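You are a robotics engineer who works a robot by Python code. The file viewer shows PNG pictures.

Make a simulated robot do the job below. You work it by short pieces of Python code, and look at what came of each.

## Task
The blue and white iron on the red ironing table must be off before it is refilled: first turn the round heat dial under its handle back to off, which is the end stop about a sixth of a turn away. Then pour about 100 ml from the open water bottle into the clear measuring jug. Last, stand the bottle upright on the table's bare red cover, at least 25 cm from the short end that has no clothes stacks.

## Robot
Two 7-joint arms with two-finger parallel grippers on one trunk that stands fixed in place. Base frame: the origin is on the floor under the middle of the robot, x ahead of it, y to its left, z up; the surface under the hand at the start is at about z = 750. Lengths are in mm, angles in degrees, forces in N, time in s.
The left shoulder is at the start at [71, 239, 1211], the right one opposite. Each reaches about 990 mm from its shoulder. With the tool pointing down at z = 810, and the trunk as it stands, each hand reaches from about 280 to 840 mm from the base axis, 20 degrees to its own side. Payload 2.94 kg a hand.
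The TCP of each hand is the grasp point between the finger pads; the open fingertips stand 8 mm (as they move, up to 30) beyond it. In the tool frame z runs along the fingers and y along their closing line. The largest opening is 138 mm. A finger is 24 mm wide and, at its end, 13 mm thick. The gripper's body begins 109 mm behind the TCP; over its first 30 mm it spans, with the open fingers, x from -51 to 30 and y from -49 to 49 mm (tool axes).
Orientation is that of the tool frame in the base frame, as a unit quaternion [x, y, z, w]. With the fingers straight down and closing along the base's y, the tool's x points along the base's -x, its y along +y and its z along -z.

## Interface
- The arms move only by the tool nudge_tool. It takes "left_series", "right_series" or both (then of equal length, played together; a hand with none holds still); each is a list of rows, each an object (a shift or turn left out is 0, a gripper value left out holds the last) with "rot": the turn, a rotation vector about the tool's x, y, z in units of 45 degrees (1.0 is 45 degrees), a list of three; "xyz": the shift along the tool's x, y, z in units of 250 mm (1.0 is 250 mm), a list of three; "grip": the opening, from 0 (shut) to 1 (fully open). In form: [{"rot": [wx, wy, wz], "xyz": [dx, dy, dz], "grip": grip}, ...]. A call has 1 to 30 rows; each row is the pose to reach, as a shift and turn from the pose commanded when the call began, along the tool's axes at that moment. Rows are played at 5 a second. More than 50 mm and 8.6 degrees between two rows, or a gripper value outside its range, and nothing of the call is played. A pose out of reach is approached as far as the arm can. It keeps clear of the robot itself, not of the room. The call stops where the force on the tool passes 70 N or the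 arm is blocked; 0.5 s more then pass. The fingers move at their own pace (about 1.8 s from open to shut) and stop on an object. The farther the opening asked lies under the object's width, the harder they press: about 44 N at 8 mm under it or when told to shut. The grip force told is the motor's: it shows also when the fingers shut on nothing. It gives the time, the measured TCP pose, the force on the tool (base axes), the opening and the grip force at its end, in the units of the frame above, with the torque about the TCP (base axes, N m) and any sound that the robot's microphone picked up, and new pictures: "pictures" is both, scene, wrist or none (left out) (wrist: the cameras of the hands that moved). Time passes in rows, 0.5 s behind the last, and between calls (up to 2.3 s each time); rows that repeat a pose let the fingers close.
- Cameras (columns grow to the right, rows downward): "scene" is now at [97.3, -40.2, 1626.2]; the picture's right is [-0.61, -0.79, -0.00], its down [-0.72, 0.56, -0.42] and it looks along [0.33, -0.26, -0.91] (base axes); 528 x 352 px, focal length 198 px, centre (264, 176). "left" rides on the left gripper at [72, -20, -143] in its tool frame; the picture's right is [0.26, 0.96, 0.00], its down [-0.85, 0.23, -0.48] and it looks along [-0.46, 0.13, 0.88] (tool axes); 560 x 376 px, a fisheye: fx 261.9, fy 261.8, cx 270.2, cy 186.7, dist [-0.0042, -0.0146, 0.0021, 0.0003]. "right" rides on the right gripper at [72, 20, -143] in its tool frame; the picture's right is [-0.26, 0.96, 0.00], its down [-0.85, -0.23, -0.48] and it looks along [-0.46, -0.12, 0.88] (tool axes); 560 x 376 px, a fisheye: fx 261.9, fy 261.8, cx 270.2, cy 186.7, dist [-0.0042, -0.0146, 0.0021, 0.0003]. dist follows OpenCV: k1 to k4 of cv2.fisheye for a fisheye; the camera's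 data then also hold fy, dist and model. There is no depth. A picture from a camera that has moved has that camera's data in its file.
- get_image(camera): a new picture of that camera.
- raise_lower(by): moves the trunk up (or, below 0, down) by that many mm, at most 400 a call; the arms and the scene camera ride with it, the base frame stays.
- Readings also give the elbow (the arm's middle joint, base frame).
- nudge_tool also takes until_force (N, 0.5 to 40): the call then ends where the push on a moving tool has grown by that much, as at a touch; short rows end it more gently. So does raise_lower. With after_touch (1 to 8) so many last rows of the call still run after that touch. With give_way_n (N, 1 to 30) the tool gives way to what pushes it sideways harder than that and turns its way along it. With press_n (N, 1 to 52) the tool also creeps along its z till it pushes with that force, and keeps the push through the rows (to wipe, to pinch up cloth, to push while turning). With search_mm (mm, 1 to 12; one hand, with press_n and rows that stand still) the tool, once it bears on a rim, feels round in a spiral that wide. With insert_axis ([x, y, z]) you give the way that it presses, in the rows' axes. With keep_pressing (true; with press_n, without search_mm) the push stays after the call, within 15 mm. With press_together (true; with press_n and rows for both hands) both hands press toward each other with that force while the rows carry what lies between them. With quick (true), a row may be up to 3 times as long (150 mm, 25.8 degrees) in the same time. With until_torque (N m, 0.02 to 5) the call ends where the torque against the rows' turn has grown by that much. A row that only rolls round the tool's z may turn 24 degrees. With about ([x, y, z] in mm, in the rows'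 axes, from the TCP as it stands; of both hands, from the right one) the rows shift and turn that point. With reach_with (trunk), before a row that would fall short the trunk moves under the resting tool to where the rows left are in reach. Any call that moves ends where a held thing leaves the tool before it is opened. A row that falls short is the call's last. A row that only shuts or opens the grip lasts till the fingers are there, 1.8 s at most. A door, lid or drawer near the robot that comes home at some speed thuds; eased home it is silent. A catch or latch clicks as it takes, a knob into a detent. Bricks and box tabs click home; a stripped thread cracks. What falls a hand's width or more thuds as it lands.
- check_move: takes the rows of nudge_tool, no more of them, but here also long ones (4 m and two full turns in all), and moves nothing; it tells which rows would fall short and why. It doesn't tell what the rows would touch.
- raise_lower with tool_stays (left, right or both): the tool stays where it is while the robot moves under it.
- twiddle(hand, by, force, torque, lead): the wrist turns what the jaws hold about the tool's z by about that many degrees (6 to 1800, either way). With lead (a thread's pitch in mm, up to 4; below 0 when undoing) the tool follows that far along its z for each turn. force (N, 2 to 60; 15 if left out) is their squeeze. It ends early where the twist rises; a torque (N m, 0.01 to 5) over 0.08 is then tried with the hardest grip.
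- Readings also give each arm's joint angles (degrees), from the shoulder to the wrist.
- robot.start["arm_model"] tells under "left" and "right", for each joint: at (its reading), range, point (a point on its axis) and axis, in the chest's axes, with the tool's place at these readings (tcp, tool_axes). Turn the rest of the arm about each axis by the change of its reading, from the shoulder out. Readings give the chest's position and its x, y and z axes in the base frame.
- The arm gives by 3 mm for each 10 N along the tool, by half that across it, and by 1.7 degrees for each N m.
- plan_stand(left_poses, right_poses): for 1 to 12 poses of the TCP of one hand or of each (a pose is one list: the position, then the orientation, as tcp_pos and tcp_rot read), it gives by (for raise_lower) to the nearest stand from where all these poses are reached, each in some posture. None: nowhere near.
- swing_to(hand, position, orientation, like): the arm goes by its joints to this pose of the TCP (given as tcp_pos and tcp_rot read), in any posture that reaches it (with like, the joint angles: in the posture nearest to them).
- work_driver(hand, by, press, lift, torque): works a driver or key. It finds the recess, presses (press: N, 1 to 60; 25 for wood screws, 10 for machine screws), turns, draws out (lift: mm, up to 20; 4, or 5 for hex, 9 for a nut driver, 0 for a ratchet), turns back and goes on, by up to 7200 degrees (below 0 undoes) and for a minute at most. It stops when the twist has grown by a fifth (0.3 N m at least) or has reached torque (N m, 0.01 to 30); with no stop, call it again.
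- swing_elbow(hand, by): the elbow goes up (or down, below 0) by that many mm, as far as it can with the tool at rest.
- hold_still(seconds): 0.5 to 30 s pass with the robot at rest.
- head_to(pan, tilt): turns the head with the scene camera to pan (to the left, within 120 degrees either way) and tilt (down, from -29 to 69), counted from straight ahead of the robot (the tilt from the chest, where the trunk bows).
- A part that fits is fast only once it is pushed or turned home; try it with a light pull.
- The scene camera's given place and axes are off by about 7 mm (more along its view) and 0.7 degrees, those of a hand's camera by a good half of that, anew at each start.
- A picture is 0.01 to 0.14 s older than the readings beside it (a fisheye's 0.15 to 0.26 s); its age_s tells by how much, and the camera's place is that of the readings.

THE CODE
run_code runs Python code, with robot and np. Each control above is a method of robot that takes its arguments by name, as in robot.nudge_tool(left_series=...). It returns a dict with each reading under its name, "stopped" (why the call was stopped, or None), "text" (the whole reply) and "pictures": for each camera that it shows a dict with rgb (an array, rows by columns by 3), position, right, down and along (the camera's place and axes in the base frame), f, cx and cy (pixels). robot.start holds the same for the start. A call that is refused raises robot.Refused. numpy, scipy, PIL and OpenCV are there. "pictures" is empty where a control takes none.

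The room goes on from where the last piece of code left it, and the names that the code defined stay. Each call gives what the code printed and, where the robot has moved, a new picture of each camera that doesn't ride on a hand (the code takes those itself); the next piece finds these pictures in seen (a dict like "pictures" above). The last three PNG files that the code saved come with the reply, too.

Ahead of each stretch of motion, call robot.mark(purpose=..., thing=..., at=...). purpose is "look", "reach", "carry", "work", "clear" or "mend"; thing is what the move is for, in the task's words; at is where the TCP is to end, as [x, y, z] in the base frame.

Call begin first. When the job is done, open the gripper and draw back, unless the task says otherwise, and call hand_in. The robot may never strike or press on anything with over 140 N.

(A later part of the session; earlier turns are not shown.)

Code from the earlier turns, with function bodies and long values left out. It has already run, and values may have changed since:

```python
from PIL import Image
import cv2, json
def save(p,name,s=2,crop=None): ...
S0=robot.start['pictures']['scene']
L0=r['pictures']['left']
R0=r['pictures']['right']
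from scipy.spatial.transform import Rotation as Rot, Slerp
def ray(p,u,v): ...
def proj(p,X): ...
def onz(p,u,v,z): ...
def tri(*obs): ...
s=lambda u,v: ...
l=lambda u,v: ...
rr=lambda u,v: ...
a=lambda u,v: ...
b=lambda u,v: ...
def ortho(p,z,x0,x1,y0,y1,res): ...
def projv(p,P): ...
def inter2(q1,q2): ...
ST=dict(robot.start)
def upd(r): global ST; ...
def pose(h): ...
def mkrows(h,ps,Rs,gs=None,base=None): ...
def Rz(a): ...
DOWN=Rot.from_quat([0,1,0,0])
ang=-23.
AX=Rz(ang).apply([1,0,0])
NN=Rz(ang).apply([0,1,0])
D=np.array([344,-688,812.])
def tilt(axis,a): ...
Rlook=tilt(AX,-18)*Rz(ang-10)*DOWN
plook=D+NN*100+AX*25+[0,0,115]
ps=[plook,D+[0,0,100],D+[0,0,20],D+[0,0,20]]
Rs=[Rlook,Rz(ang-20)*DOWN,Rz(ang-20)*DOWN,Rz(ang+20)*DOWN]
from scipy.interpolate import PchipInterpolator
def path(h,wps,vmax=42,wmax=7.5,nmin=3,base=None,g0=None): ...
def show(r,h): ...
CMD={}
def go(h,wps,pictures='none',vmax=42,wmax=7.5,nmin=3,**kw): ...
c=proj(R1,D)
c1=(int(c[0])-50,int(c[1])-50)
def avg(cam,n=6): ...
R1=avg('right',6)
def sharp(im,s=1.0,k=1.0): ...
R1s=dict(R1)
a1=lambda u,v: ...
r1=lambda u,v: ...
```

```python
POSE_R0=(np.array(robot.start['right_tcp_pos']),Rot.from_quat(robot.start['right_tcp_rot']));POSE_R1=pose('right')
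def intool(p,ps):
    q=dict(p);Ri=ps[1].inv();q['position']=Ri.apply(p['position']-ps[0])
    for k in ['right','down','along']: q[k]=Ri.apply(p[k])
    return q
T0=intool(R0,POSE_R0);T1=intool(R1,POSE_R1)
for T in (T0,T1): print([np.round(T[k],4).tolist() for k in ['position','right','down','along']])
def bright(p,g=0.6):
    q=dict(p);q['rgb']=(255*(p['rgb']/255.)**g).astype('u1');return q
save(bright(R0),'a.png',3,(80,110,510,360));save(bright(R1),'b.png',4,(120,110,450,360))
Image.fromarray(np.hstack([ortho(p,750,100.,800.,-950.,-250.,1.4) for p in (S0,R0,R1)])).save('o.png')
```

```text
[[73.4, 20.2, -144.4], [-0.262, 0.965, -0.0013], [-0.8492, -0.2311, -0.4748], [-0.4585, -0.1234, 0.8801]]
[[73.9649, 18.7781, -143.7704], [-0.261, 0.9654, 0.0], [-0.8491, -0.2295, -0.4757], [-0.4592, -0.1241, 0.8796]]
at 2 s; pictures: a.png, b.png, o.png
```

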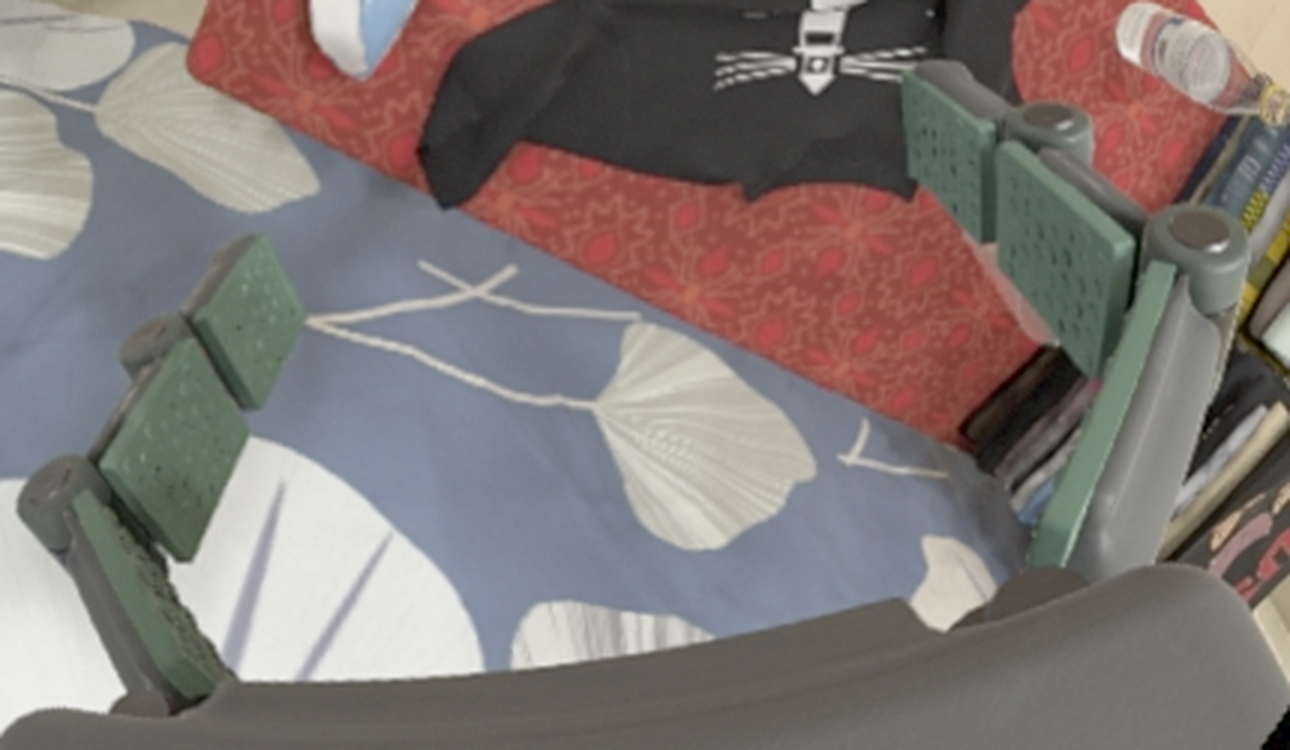

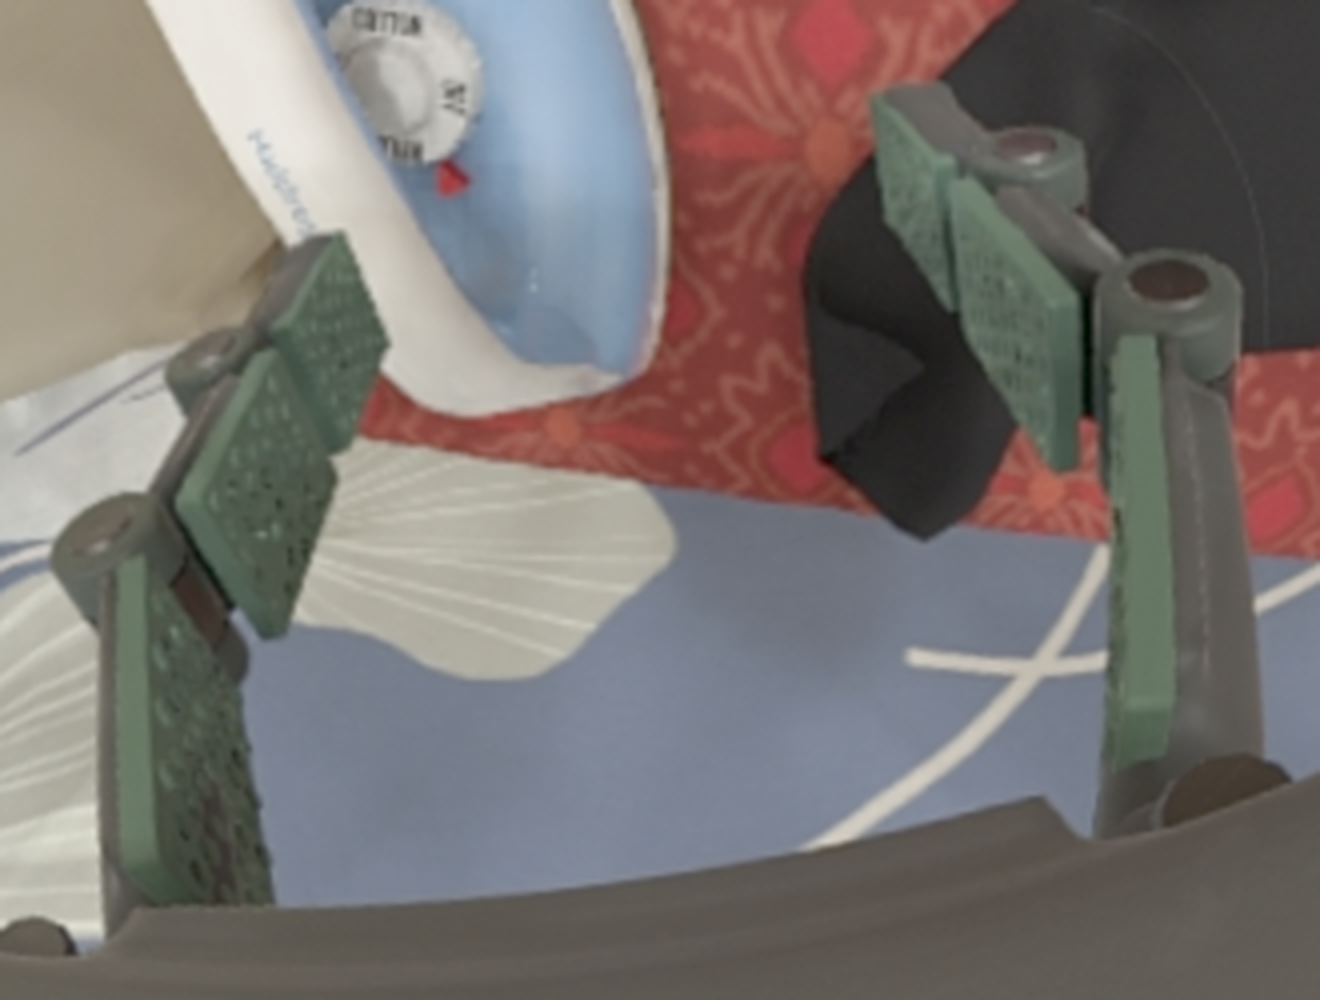

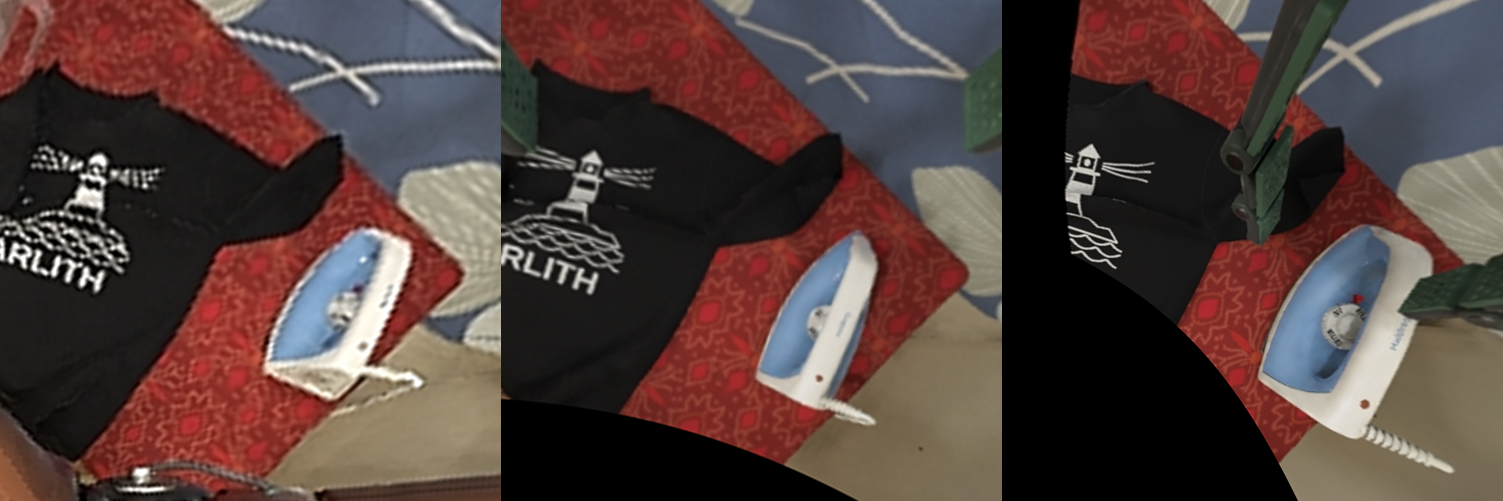

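```python
from scipy.optimize import least_squares
def redmask(im):
    f=im.astype(float);return (f[...,0]>1.45*f[...,1])&(f[...,0]>60)&(f[...,2]>0.45*f[...,1])
def matches(pa,pb,z=750,x0=100.,x1=1100.,y0=-950.,y1=200.,res=1.0,hw=22,step=30,sr=22,thr=0.75):
    A=ortho(pa,z,x0,x1,y0,y1,res);B=ortho(pb,z,x0,x1,y0,y1,res);ma=redmask(A);mb=redmask(B)
    def f(I):
        I=cv2.GaussianBlur(I.astype('f4'),(0,0),1.5);return I-cv2.GaussianBlur(I,(0,0),12)
    fa=f(A);fb=f(B);out=[]
    for i in range(hw+sr,A.shape[0]-hw-sr,step):
        for j in range(hw+sr,A.shape[1]-hw-sr,step):
            if ma[i-hw:i+hw,j-hw:j+hw].mean()<.96 or mb[i-hw:i+hw,j-hw:j+hw].mean()<.9: continue
            c=cv2.matchTemplate(fb[i-hw-sr:i+hw+sr+1,j-hw-sr:j+hw+sr+1],fa[i-hw:i+hw+1,j-hw:j+hw+1],cv2.TM_CCOEFF_NORMED)
            k,m=np.unravel_index(c.argmax(),c.shape)
            if c.max()<thr or min(k,m)==0 or max(k,m)==2*sr: continue
            dk=.5*(c[k-1,m]-c[k+1,m])/(c[k-1,m]-2*c[k,m]+c[k+1,m]);dm=.5*(c[k,m-1]-c[k,m+1])/(c[k,m-1]-2*c[k,m]+c[k,m+1])
            Pa=np.array([x1-i*res,y1-j*res,z]);Pb=Pa-np.array([(k-sr+dk)*res,(m-sr+dm)*res,0])
            out.append((proj(pa,Pa),proj(pb,Pb),Pa,Pb-Pa))
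    return out
def corr(p,x):
    q=dict(p);M=np.stack([p['right'],p['down'],p['along']],1);U,_,Vt=np.linalg.svd(M);M=U@Vt
    q['position']=p['position']+M@x[:3];M2=M@Rot.from_rotvec(x[3:6],degrees=True).as_matrix()
    q['right'],q['down'],q['along']=M2.T;return q
PIC={'S0':S0,'L0':L0,'R0':R0,'R1':R1};MM={}
def addm(k1,k2,**kw):
    m=matches(PIC[k1],PIC[k2],**kw);MM[k1,k2]=m;print(k1,k2,len(m),np.median([q[3] for q in m],0) if m else None,np.std([q[3] for q in m],0) if m else None)
for k in [('R0','R1'),('R0','S0'),('R1','S0'),('L0','S0'),('L0','R0')]: addm(*k)
TN=dict(T1);TN['position']=np.array([72,20,-143.])
FING=[(138,-1,1,80+261/3-.5,110+236/3-.5),(138,-1,-1,80+305/3-.5,110+316/3-.5),(138,1,1,80+902/3-.5,110+76/3-.5),(138,1,-1,80+908/3-.5,110+171/3-.5),
(90,-1,1,120+342/4-.5,110+234/4-.5),(90,-1,-1,120+390/4-.5,110+345/4-.5),(90,1,1,120+870/4-.5,110+98/4-.5),(90,1,-1,120+886/4-.5,110+222/4-.5)]
for w,sy,sx,u,v in FING:
    o,d=ray(TN,u,v);t=(sy*w/2-o[1])/d[1];t2=(sx*11-o[0])/d[0];print(w,sy,sx,o+t*d,o+t2*d)
IDX={'R':0,'S':6,'L':12}
def res(x,fw=1):
    C={k:corr(p,x[IDX[k[0]]:IDX[k[0]]+6]) for k,p in PIC.items()};z=750+x[18];out=[]
    for (k1,k2),m in MM.items():
        for ua,ub,_,_ in m: out+=list((onz(C[k1],*ua,z)-onz(C[k2],*ub,z))[:2]/1.5)
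    T=corr(TN,x[:6])
    for w,sy,sx,u,v in FING: out+=list(fw*(proj(T,[sx*x[19],sy*w/2,8 if w==138 else x[20]])-[u,v])/0.8)
    out+=list(x[:19]/np.array([2.5]*3+[.3]*3+[4,4,7]+[.5]*3+[2.5]*3+[.3]*3+[5]))
    return np.array(out)
for fw in (0,1):
    x0=np.zeros(21);x0[19]=11;x0[20]=22
    sol=least_squares(res,x0,loss='soft_l1',args=(fw,));X=sol.x;print(X,np.median(abs(sol.fun)));print(sol.fun[-35:-19])
```

```text
R0 R1 40 [9.37 3.27 0.  ] [2.19 1.01 0.  ]
R0 S0 91 [-5.15 -5.97  0.  ] [5.42 4.46 0.  ]
R1 S0 33 [-15.33  -7.61   0.  ] [6.4  2.82 0.  ]
L0 S0 75 [-12.36  -6.28   0.  ] [3.29 3.84 0.  ]
L0 R0 64 [-6.76  3.5   0.  ] [2.05 2.2  0.  ]
138 -1 1 [ 12.33 -69.     4.37] [ 11.   -70.99   7.66]
138 -1 -1 [-11.36 -69.     6.13] [-11.   -68.61   5.48]
138 1 1 [ 18.57  69.   -10.53] [11.   75.94  8.24]
138 1 -1 [-2.09 69.   -9.11] [-11.    74.89   6.99]
90 -1 1 [ 11.17 -45.    25.23] [ 11.   -45.18  25.69]
90 -1 -1 [-13.42 -45.    26.38] [-11.   -43.16  21.58]
90 1 1 [23.05 45.   -6.47] [11.   51.16 27.16]
90 1 -1 [ 1.85 45.   -2.49] [-11.    49.58  23.25]
[ -1.58   4.35   7.59  -0.23  -0.02  -0.22   2.12  -1.9  -11.85   0.17
  -0.35  -0.31  -0.72  -2.65   1.19  -0.04  -0.3    0.12   4.31  11.
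  22.  ] 0.14218987685994003
[ 0. -0. -0. -0. -0. -0. -0. -0. -0. -0. -0. -0. -0. -0. -0. -0.]
[-2.46 -0.94  9.94 -0.28 -0.02 -0.01  2.93  0.38 -9.13  0.12 -0.34 -0.13
 -1.42 -5.23  3.   -0.04 -0.3   0.34  1.22 11.06 24.27] 0.1655863861214281
[ 0.45 -0.92 -0.91 -0.27  0.17 -0.25  1.18  0.87 -0.36 -0.29 -1.29 -0.92
 -0.51  0.74  0.85  0.  ]
at 2 s; pictures: none, as the robot has not moved
```

```python
def CC(p,c): return corr(p,X[IDX[c]:IDX[c]+6])
def cq(q):
    for k,p in PIC.items():
        if np.allclose(p['position'],q[0]['position']): return (CC(q[0],k[0]),q[1],q[2])
def ctri(*o): return tri(*[cq(q) for q in o])
print('light',ctri(a(356,257),r1(317,190)),ctri(a(356,257),b(503,432),r1(317,190)))
print('OFF',ctri(a(448,535),a1(697,575)))
print('cord',ctri(a(68,172),r1(208,227)))
print('pointer',ctri(b(335,305),a1(688,785)))
print('logo M',ctri(a(338,465),a1(195,670)))
def grid(im,x1,y1,res,st=10):
    im=im.copy()
    for k in range(0,im.shape[0],int(st/res)):
        cv2.line(im,(0,k),(12,k),(255,255,0),1);cv2.putText(im,str(int(x1-k*res)),(14,k+4),0,.4,(255,255,0))
        for j in range(0,im.shape[1],int(st/res)): cv2.circle(im,(j,k),1,(0,255,0),-1)
    for j in range(0,im.shape[1],int(st/res)): cv2.putText(im,str(int(y1-j*res)),(j-15,12),0,.4,(255,255,0))
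    return im
Image.fromarray(np.hstack([grid(ortho(CC(p,'R'),808,300.,400.,-740.,-640.,0.125),400,-640,.125) for p in (R0,R1s)])).save('o.png')
Image.fromarray(np.hstack([grid(ortho(CC(p,'R'),858,240.,440.,-760.,-600.,0.25),440,-600,.25,20) for p in (R0,R1s)])).save('o2.png')
```

```text
light (array([ 290.03, -666.  ,  865.23]), [0.0, 0.0]) (array([ 290.28, -665.71,  866.12]), [0.1, 0.3, 0.4])
OFF (array([ 365.56, -679.98,  812.23]), [0.5, 0.5])
cord (array([ 243.62, -724.19,  877.  ]), [0.6, 0.6])
pointer (array([ 381.26, -706.08,  808.17]), [0.4, 0.4])
logo M (array([ 337.63, -684.58,  870.79]), [0.2, 0.2])
at 2 s; pictures: o.png, o2.png
```

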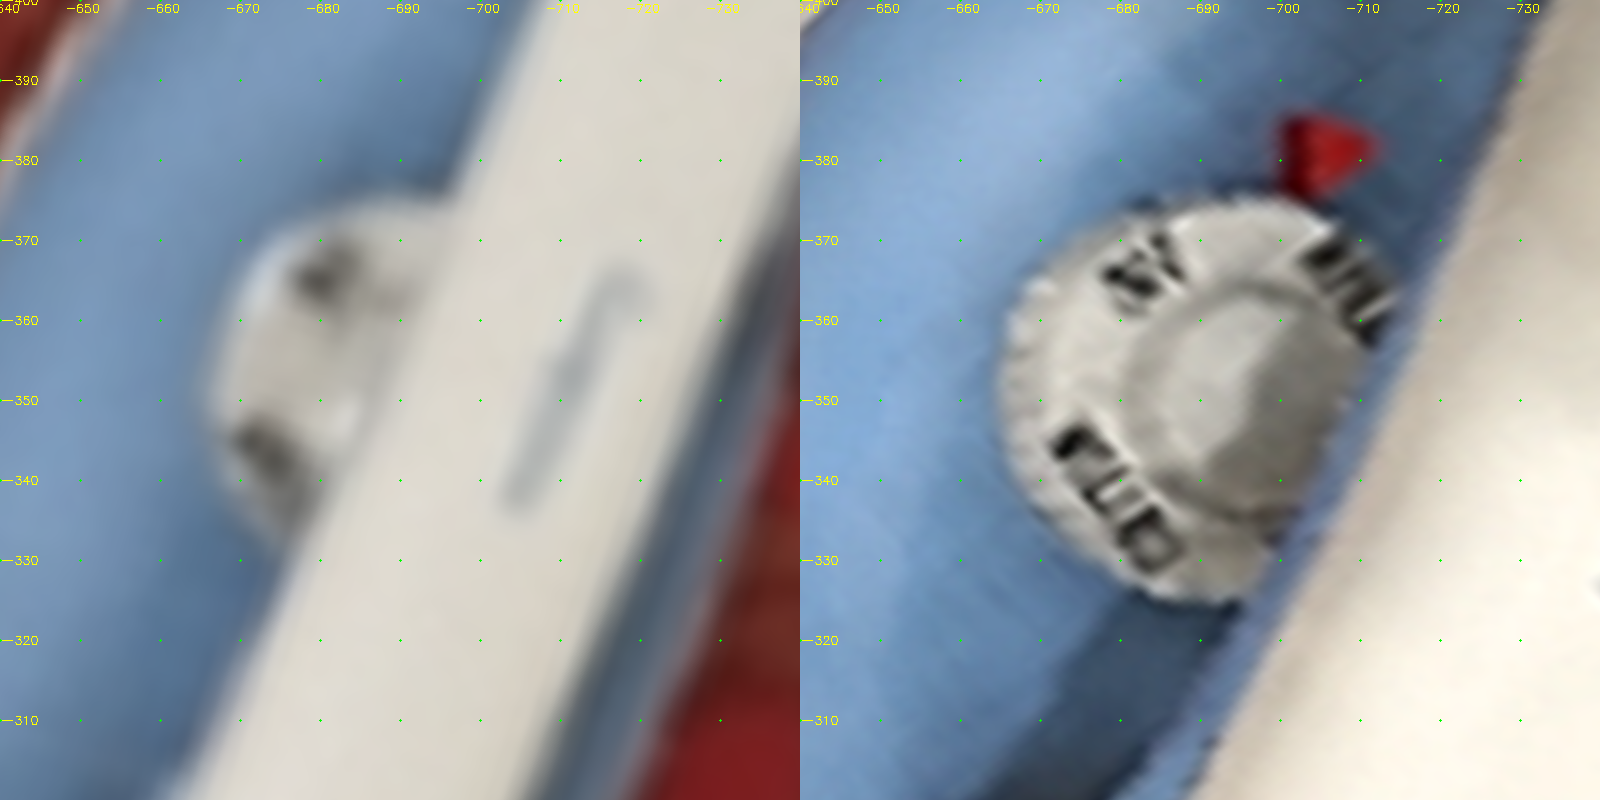

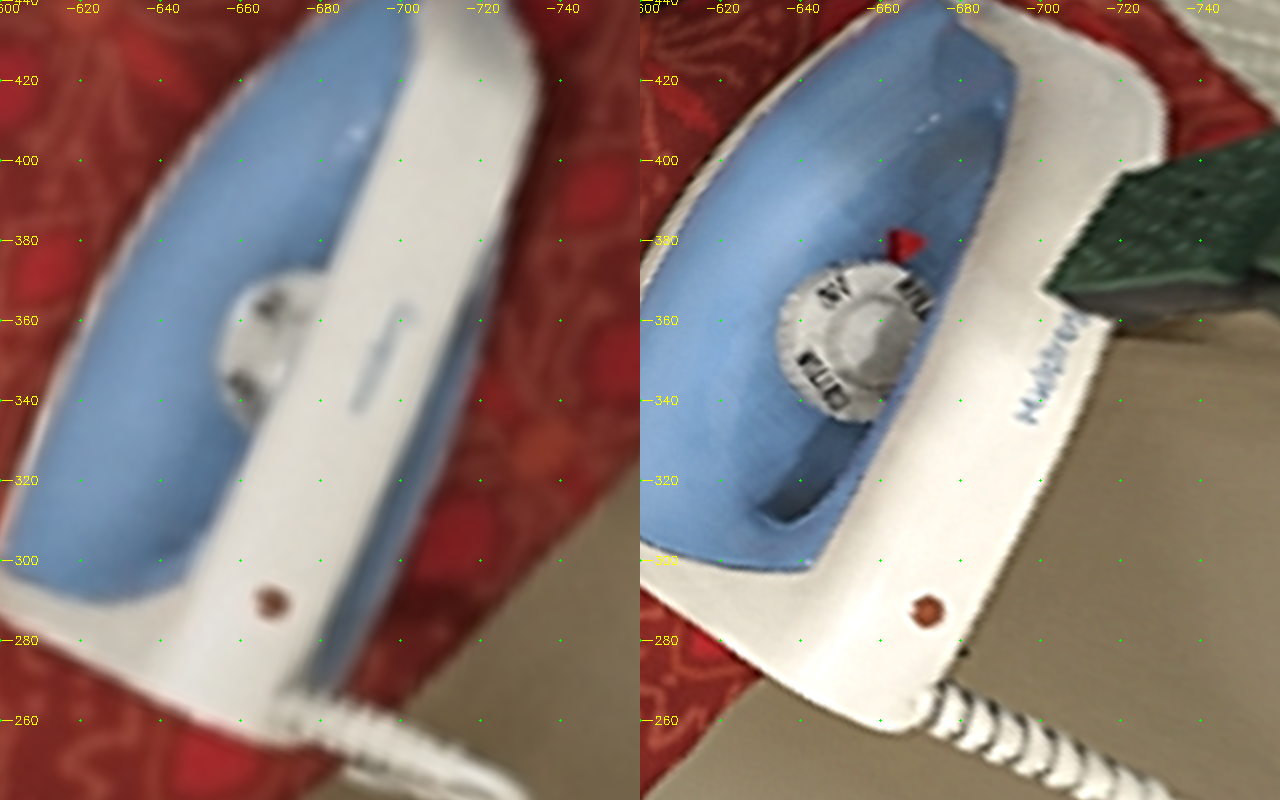

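```python
ang=-23.8; AX=Rz(ang).apply([1,0,0]); NN=Rz(ang).apply([0,1,0]); D=np.array([350,-692,812.])
Rg=Rz(ang+17)*DOWN
robot.mark(purpose='reach',thing='heat dial of the iron',at=[350,-692,834])
r=go('right',[(D+NN*14+AX*3+[0,0,108],tilt(AX,-2)*Rz(ang+14)*DOWN,72),(D+[0,0,82],Rg,70),(D+[0,0,38],Rg,68)],vmax=26,wmax=6.5)
R2=avg('right',4);POSE_R2=pose('right')
save(bright(R2,.8),'r.png',2.5)
C2=CC(R2,'R')
Image.fromarray(grid(ortho(bright(C2,.8),812,290.,410.,-760.,-620.,0.125),410,-620,.125)).save('o.png')
```

```text
stopped None | t 4.9
  tcp_pos [348.4, -692.8, 851.7]
  tcp_rot [0.057, 0.998, -0.001, 0.001]
  ft_force [1.7, -0.6, 0.1]
  ft_torque [-0.02, 0.01, 0.0]
  width 68.2
  grip_force 0.1
  joint angles [-25.4, 81.2, 22.3, 104.9, 82.7, -84.7, 10.7]
  elbow [-3.2, -620.5, 1143.1]
  > right joints allow a turn about the tool's z of: [170.0, -180.0]
  > trunk travel left (down, up): [-352.0, 382.0]
  > chest position: [29.5, 0.2, 1182.5]
at 5 s; pictures: scene, r.png, o.png
```

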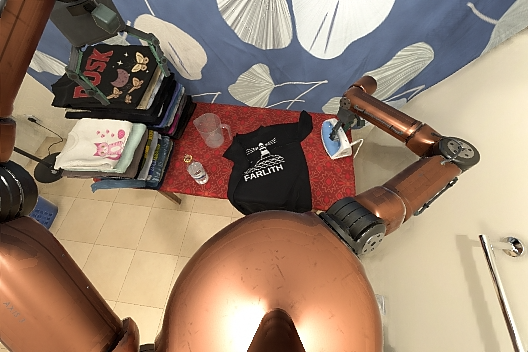

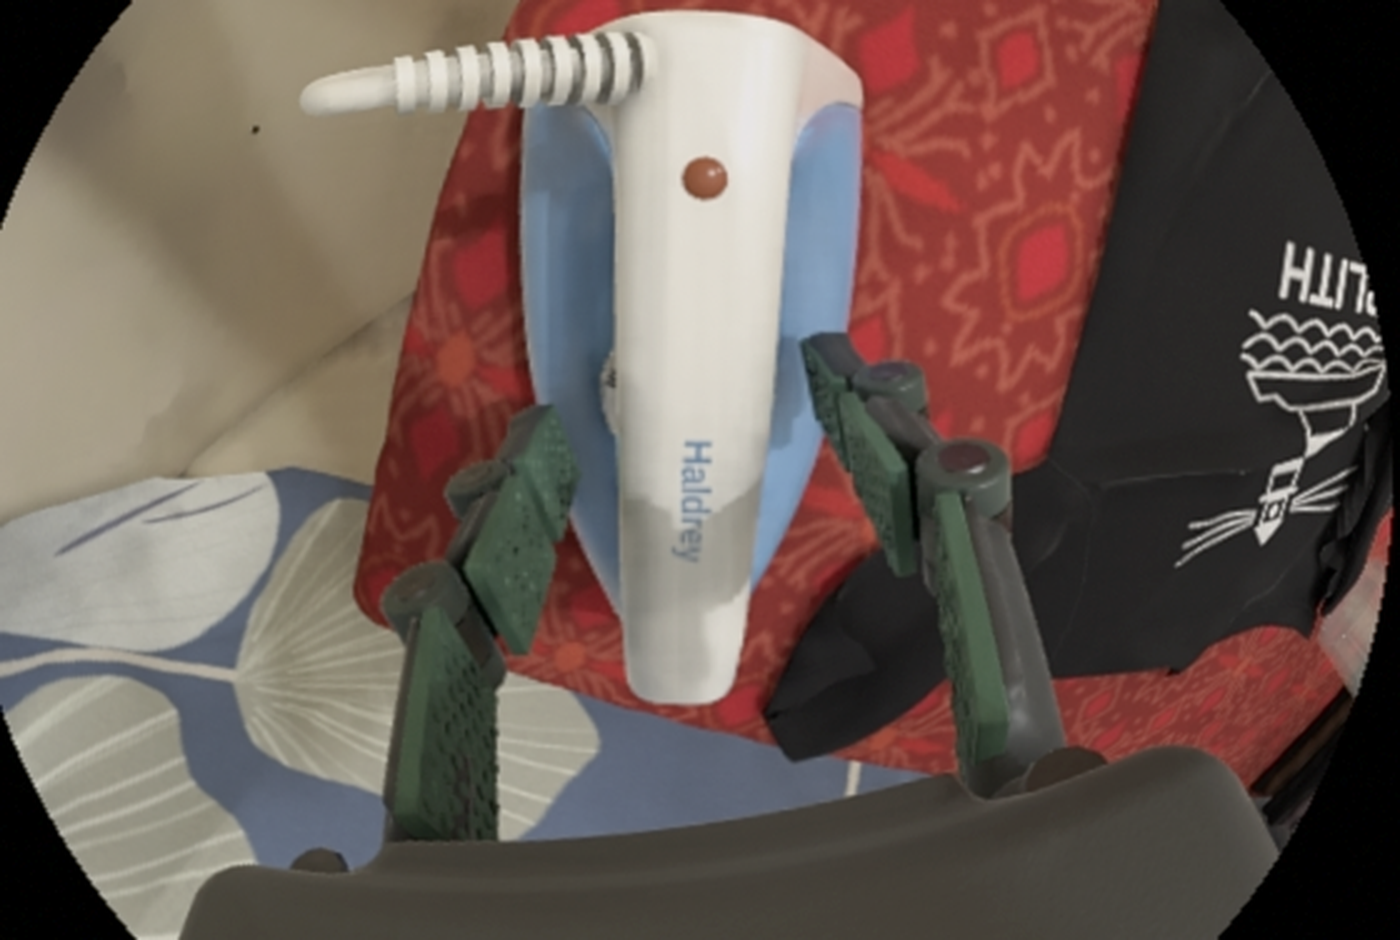

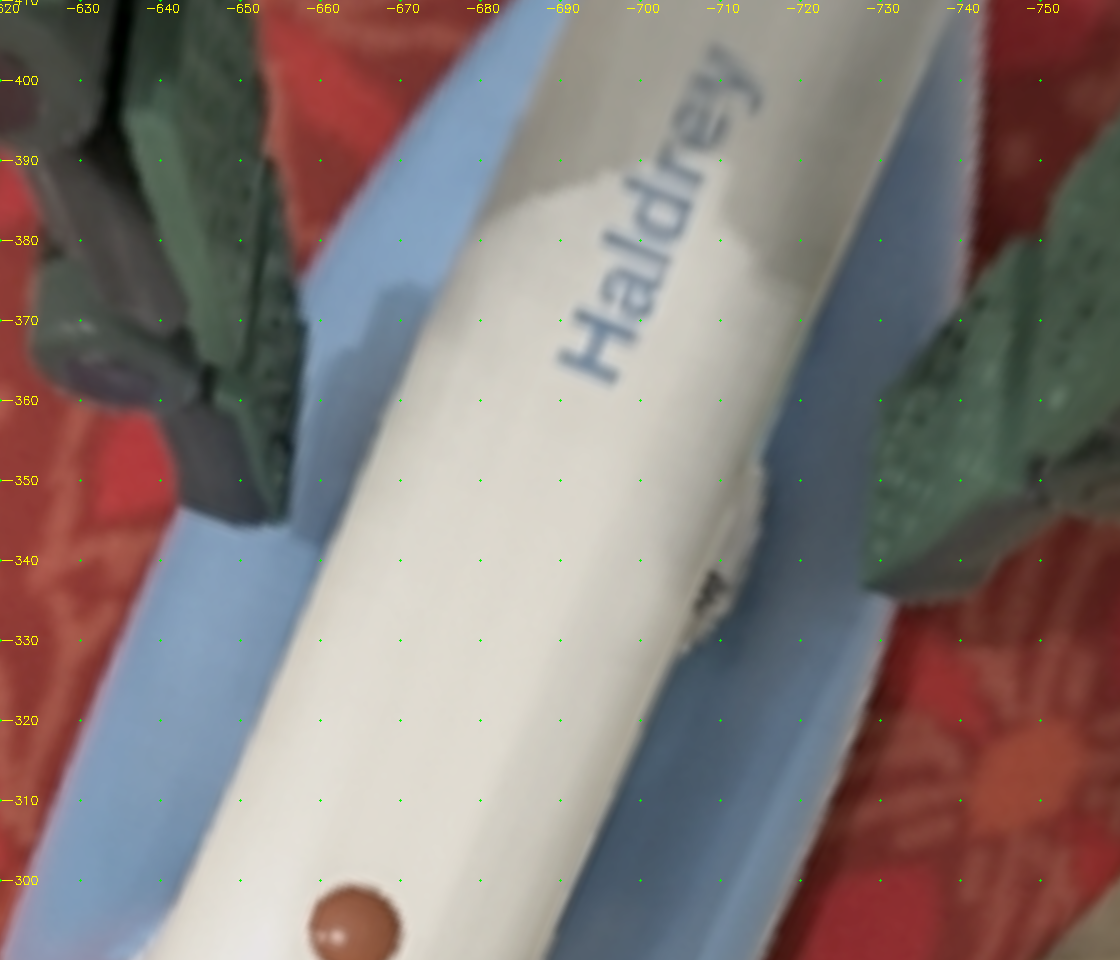

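```python
PIC['R2']=R2
for k in [('R0','R2'),('R1','R2')]: addm(*k)
r2=lambda u,v:(R2,u/2.5-.5,v/2.5-.5)
FING+=[]
sol=least_squares(res,X,loss='soft_l1',args=(1,));X=sol.x;print(X,np.median(abs(sol.fun)))
print('light',ctri(a(356,257),r1(317,190),r2(704,178)))
print('OFF',ctri(a(448,535),a1(697,575)))
print('pointer',ctri(b(335,305),a1(688,785)))
print('logo H',ctri(a1(198,675),r2(698,450)))
C2=CC(R2,'R')
for v,u1,u2 in [(200,613,790),(300,616,780),(450,619,767),(550,620,756)]:
    p1=onz(*cq(r2(u1,v)),857);p2=onz(*cq(r2(u2,v)),857);print((p1-D)@AX,(p1-D)@NN,(p2-D)@NN)
print('dial centre',onz(*cq(a1(547,545)),812))
print('tcp from cam',R2['position']-POSE_R2[1].apply([72,20,-143]))
T=corr(TN,X[:6])
for sy,u,v in [(-1,553,405),(1,800,341)]:
    o,d=ray(T,u/2.5-.5,v/2.5-.5);print(o+d*(11-o[0])/d[0])
```

```text
R0 R2 45 [8.17 4.57 0.  ] [1.9  0.81 0.  ]
R1 R2 14 [-1.42  0.11  0.  ] [0.51 0.49 0.  ]
[ -2.65  -1.31   9.32  -0.42   0.11  -0.08   4.12   2.22 -14.18   0.13
  -0.53  -0.25   0.64  -2.22   0.61  -0.07  -0.12   0.27  -1.54  11.12
  24.12] 0.2763979177291276
light (array([ 290.28, -665.52,  865.72]), [0.8, 0.2, 1.0])
OFF (array([ 366.32, -679.4 ,  813.23]), [0.1, 0.1])
pointer (array([ 381.72, -705.  ,  808.87]), [0.1, 0.1])
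logo H (array([ 338.01, -685.28,  869.83]), [0.7, 0.7])
-60.93207296372698 -16.60243438601737 17.184271100137835
-40.78112276544329 -15.785058943257964 16.874505635372287
-7.11018946222674 -15.115010487921902 17.381846898211837
19.985810060851602 -15.09192920657145 17.650803662072253
dial centre [ 351.65 -690.79  812.  ]
tcp from cam [ 348.22 -691.47  850.09]
[ 11.   -33.82  27.86]
[11.   34.71 29.49]
at 5 s; pictures: none, as the robot has not moved
```

```python
D=np.array([351.3,-691.3,813.]);PG=np.array([352.7,-691.8,835.])
robot.mark(purpose='reach',thing='heat dial of the iron',at=PG.tolist())
r=go('right',[(PG,Rg,58)],vmax=5,until_force=4)
if not r['stopped']:
    r=upd(robot.nudge_tool(right_series=[{'grip':44/138}],pictures='none'));show(r,'right')
R3=avg('right',2);save(bright(R3,.8),'r.png',2.5)
print(R3['position']-pose('right')[1].apply([72,20,-143]))
```

```text
stopped None | t 6.7
  tcp_pos [351.2, -693.3, 837.0]
  tcp_rot [0.057, 0.998, 0.0, 0.0]
  ft_force [-0.5, -0.2, 0.1]
  ft_torque [0.0, 0.01, 0.0]
  width 56.8
  grip_force 0.2
  joint angles [-24.0, 81.6, 18.9, 103.7, 82.5, -82.7, 10.5]
  elbow [5.4, -619.0, 1143.5]
  > right joints allow a turn about the tool's z of: [170.0, -180.0]
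  > trunk travel left (down, up): [-352.0, 382.0]
  > chest position: [29.7, 0.2, 1182.2]
stopped None | t 7.2
  tcp_pos [352.1, -692.5, 837.7]
  tcp_rot [0.057, 0.998, 0.001, 0.0]
  ft_force [-0.2, 1.2, 0.4]
  ft_torque [0.09, -0.01, 0.01]
  width 48.1
  grip_force 15.6
  joint angles [-24.1, 81.6, 19.0, 103.9, 82.6, -82.8, 10.7]
  elbow [5.4, -619.0, 1143.5]
  > right joints allow a turn about the tool's z of: [170.0, -180.0]
  > trunk travel left (down, up): [-352.0, 382.0]
  > chest position: [29.8, 0.4, 1182.2]
[ 350.17 -692.08  837.65]
at 7 s; pictures: scene, r.png
```

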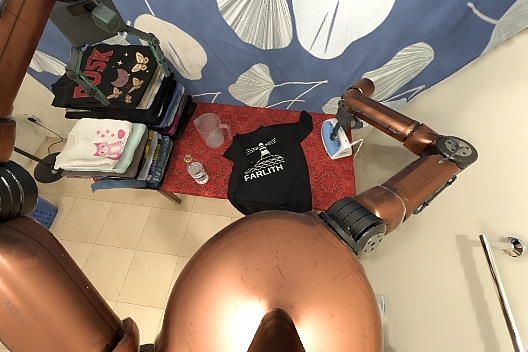

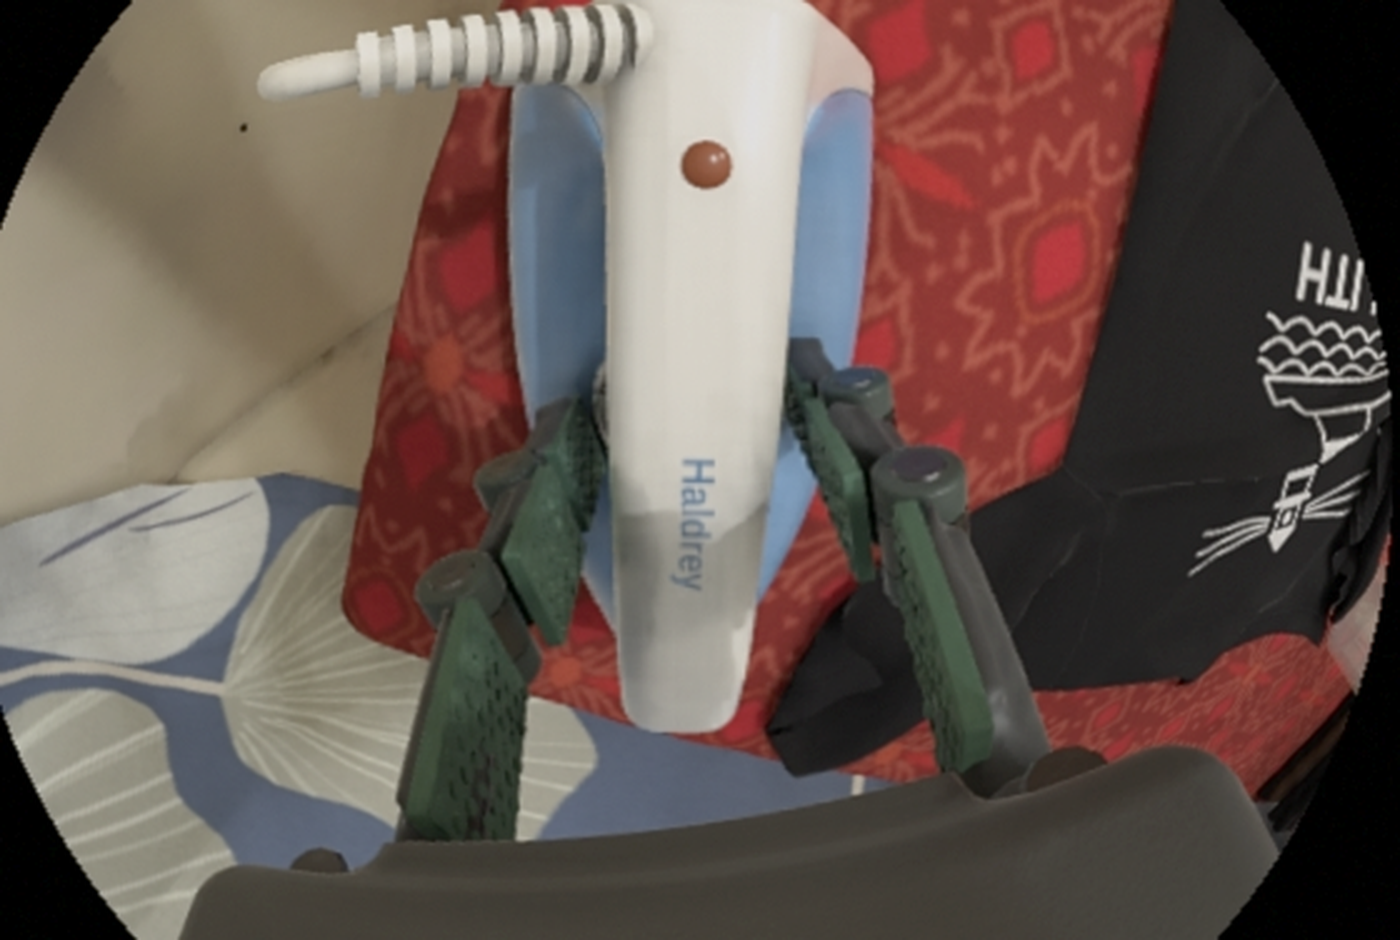

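```python
robot.mark(purpose='work',thing='heat dial of the iron',at=[352,-692,837])
angs=[1.5,4,8,12,16,20,24,27.5,30.5,32.5,34]
r=upd(robot.nudge_tool(right_series=[{'rot':[0,0,t/45]} for t in angs],until_torque=0.2,pictures='none'));show(r,'right');CMD['right']=None
R4=avg('right',4);POSE_R4=pose('right');save(bright(R4,.8),'r.png',2.5)
Image.fromarray(grid(ortho(bright(CC(R4,'R'),.8),813,290.,410.,-760.,-620.,0.125),410,-620,.125)).save('o.png')
print(R4['position']-pose('right')[1].apply([72,20,-143]))
```

```text
stopped None | t 9.8
  tcp_pos [350.6, -693.0, 837.6]
  tcp_rot [0.349, 0.937, 0.001, -0.001]
  ft_force [-2.6, -2.8, 2.0]
  ft_torque [0.02, 0.06, 0.01]
  width 48.1
  grip_force 16.9
  joint angles [-22.5, 80.0, 19.2, 103.6, 81.4, -85.0, 44.6]
  elbow [1.6, -617.8, 1132.8]
  > right joints allow a turn about the tool's z of: [140.0, -210.0]
  > trunk travel left (down, up): [-352.0, 382.0]
  > chest position: [29.4, 0.1, 1182.2]
[ 351.1  -692.86  837.79]
at 10 s; pictures: scene, r.png, o.png
```

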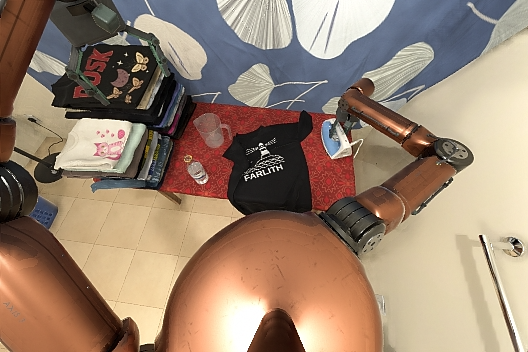

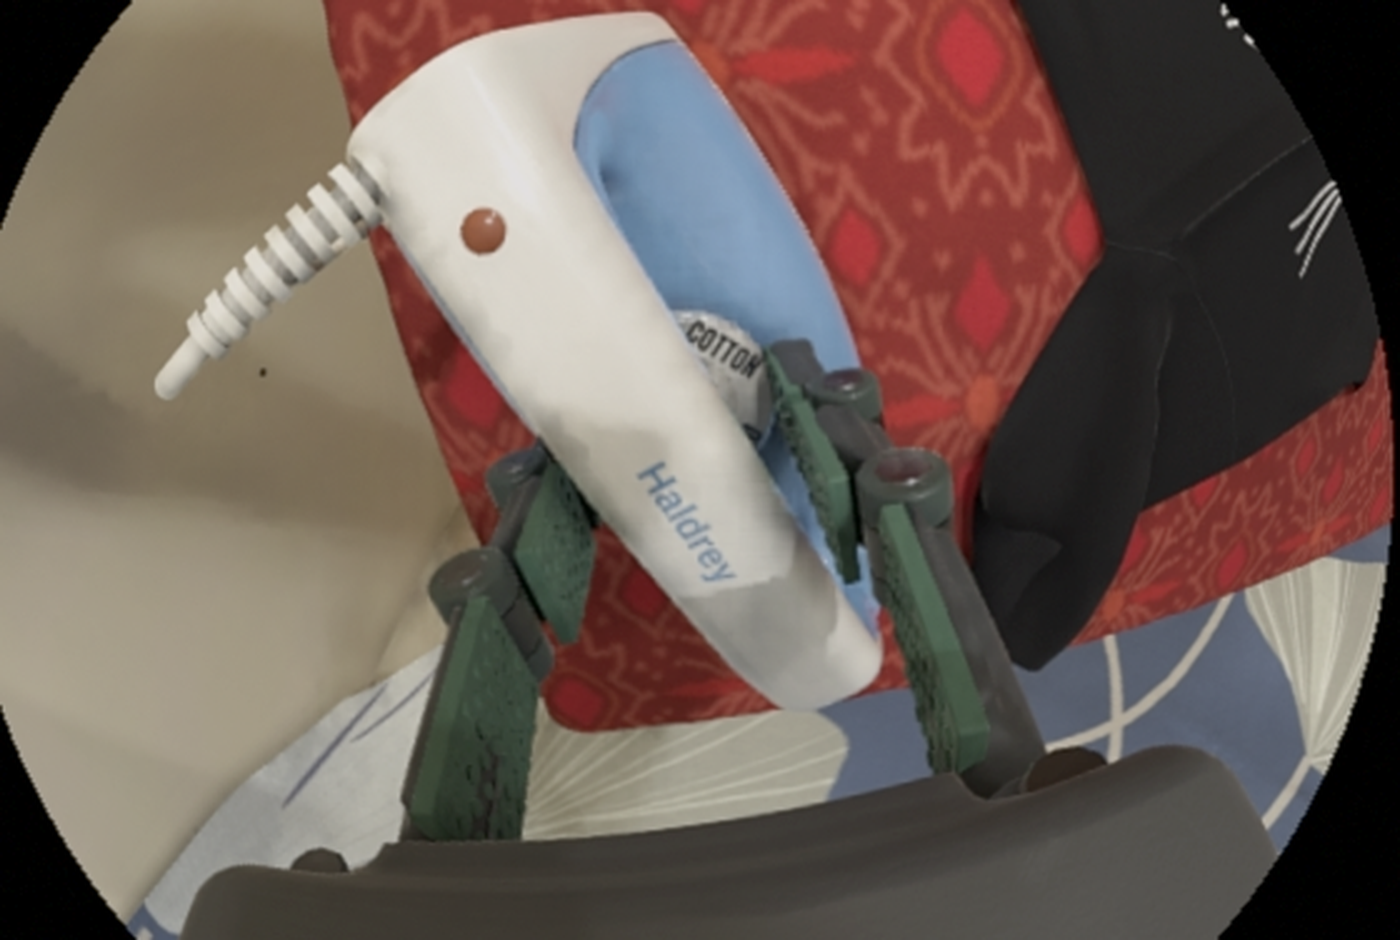

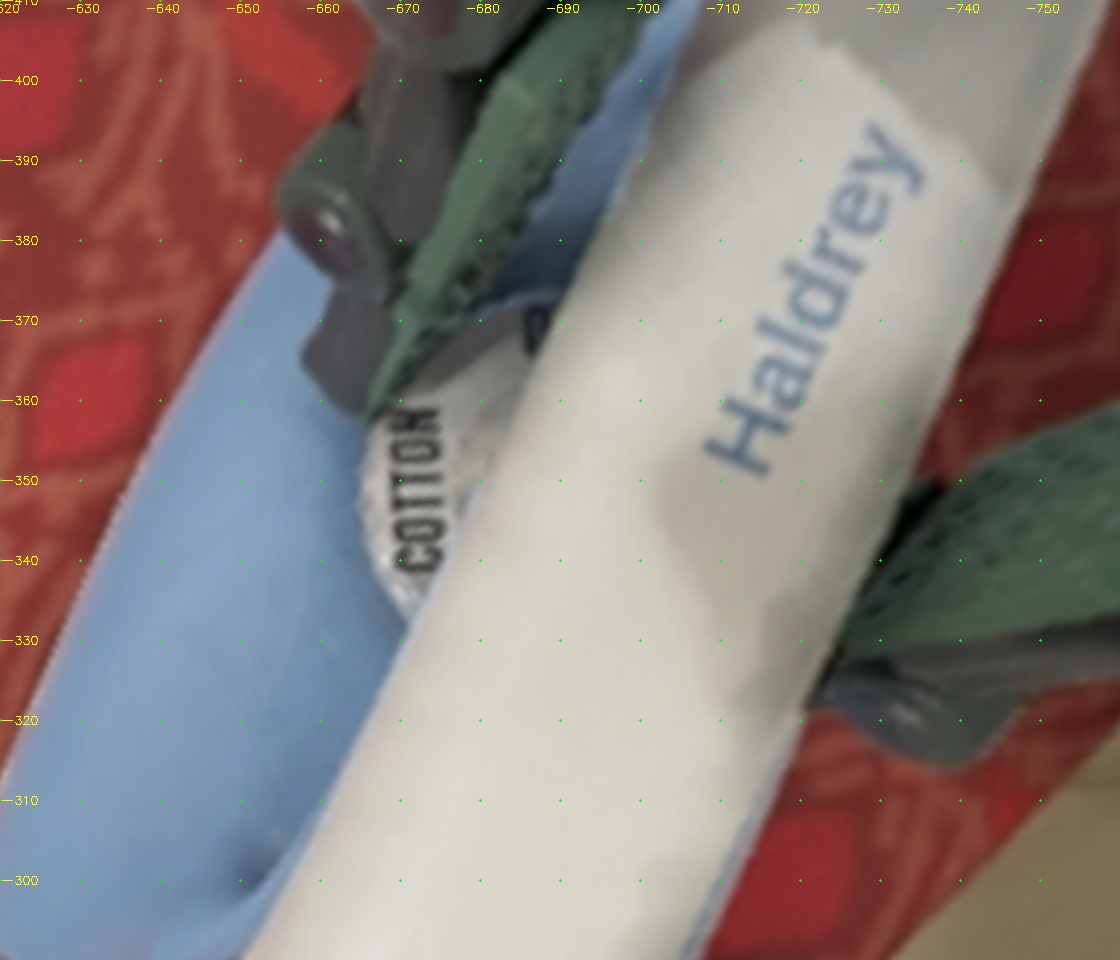

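```python
robot.mark(purpose='work',thing='heat dial of the iron',at=[351,-692,837])
rows=[{'grip':59/138}]+[{'rot':[0,0,-t/45],'xyz':[0,0,1.0/250*t/33]} for t in [3,10,18,26,31,33]]
r=upd(robot.nudge_tool(right_series=rows,pictures='none'));show(r,'right')
r=upd(robot.nudge_tool(right_series=[{'grip':44/138}],pictures='none'));show(r,'right')
angs=[1.5,4,8,12,15.5,18.5,21,23,24.5,26,27,28,29,30,31,32,33,34,35]
r=upd(robot.nudge_tool(right_series=[{'rot':[0,0,t/45]} for t in angs],until_torque=0.13,pictures='none'));show(r,'right');CMD['right']=None
print('yaw rel',(pose('right')[1]*DOWN.inv()).as_euler('zyx',degrees=True)[0]-ang)
R5=avg('right',4);POSE_R5=pose('right');save(bright(R5,.8),'r.png',2.5)
Image.fromarray(grid(ortho(bright(CC(R5,'R'),.8),813,290.,410.,-760.,-620.,0.125),410,-620,.125)).save('o.png')
```

```text
stopped None | t 12.9
  tcp_pos [350.7, -691.5, 834.4]
  tcp_rot [0.067, 0.998, 0.001, -0.002]
  ft_force [-0.9, -0.1, 0.7]
  ft_torque [0.0, -0.02, 0.02]
  width 58.5
  grip_force 0.1
  joint angles [-23.4, 81.1, 18.6, 103.8, 82.1, -83.2, 11.7]
  elbow [0.8, -619.1, 1137.1]
  > right joints allow a turn about the tool's z of: [170.0, -180.0]
  > trunk travel left (down, up): [-352.0, 382.0]
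  > chest position: [29.7, 0.2, 1182.2]
stopped None | t 13.9
  tcp_pos [352.0, -691.7, 834.1]
  tcp_rot [0.067, 0.998, 0.001, -0.002]
  ft_force [1.1, -1.2, -0.2]
  ft_torque [-0.11, -0.02, -0.01]
  width 48.9
  grip_force 21.9
  joint angles [-23.3, 81.1, 18.5, 103.7, 82.1, -83.2, 11.7]
  elbow [5.1, -621.0, 1139.5]
  > right joints allow a turn about the tool's z of: [170.0, -180.0]
  > trunk travel left (down, up): [-352.0, 382.0]
  > chest position: [29.9, -0.0, 1182.2]
stopped stopped in row 13 (right hand): the torque grew by the amount asked; the commanded pose is now the measured one | t 16.8
  tcp_pos [352.0, -692.3, 835.5]
  tcp_rot [0.292, 0.956, -0.001, 0.0]
  ft_force [0.7, -0.8, 0.8]
  ft_torque [-0.05, 0.03, 0.0]
  width 48.9
  grip_force 20.9
  joint angles [-22.4, 79.6, 19.0, 103.8, 80.9, -84.7, 37.8]
  elbow [2.4, -618.2, 1129.8]
  > right joints allow a turn about the tool's z of: [140.0, -210.0]
  > trunk travel left (down, up): [-352.0, 382.0]
  > chest position: [29.9, 0.1, 1182.2]
  > stopped in row 13 (right hand): the torque grew by the amount asked; the commanded pose is now the measured one
yaw rel -10.169433024297856
at 17 s; pictures: scene, r.png, o.png
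```

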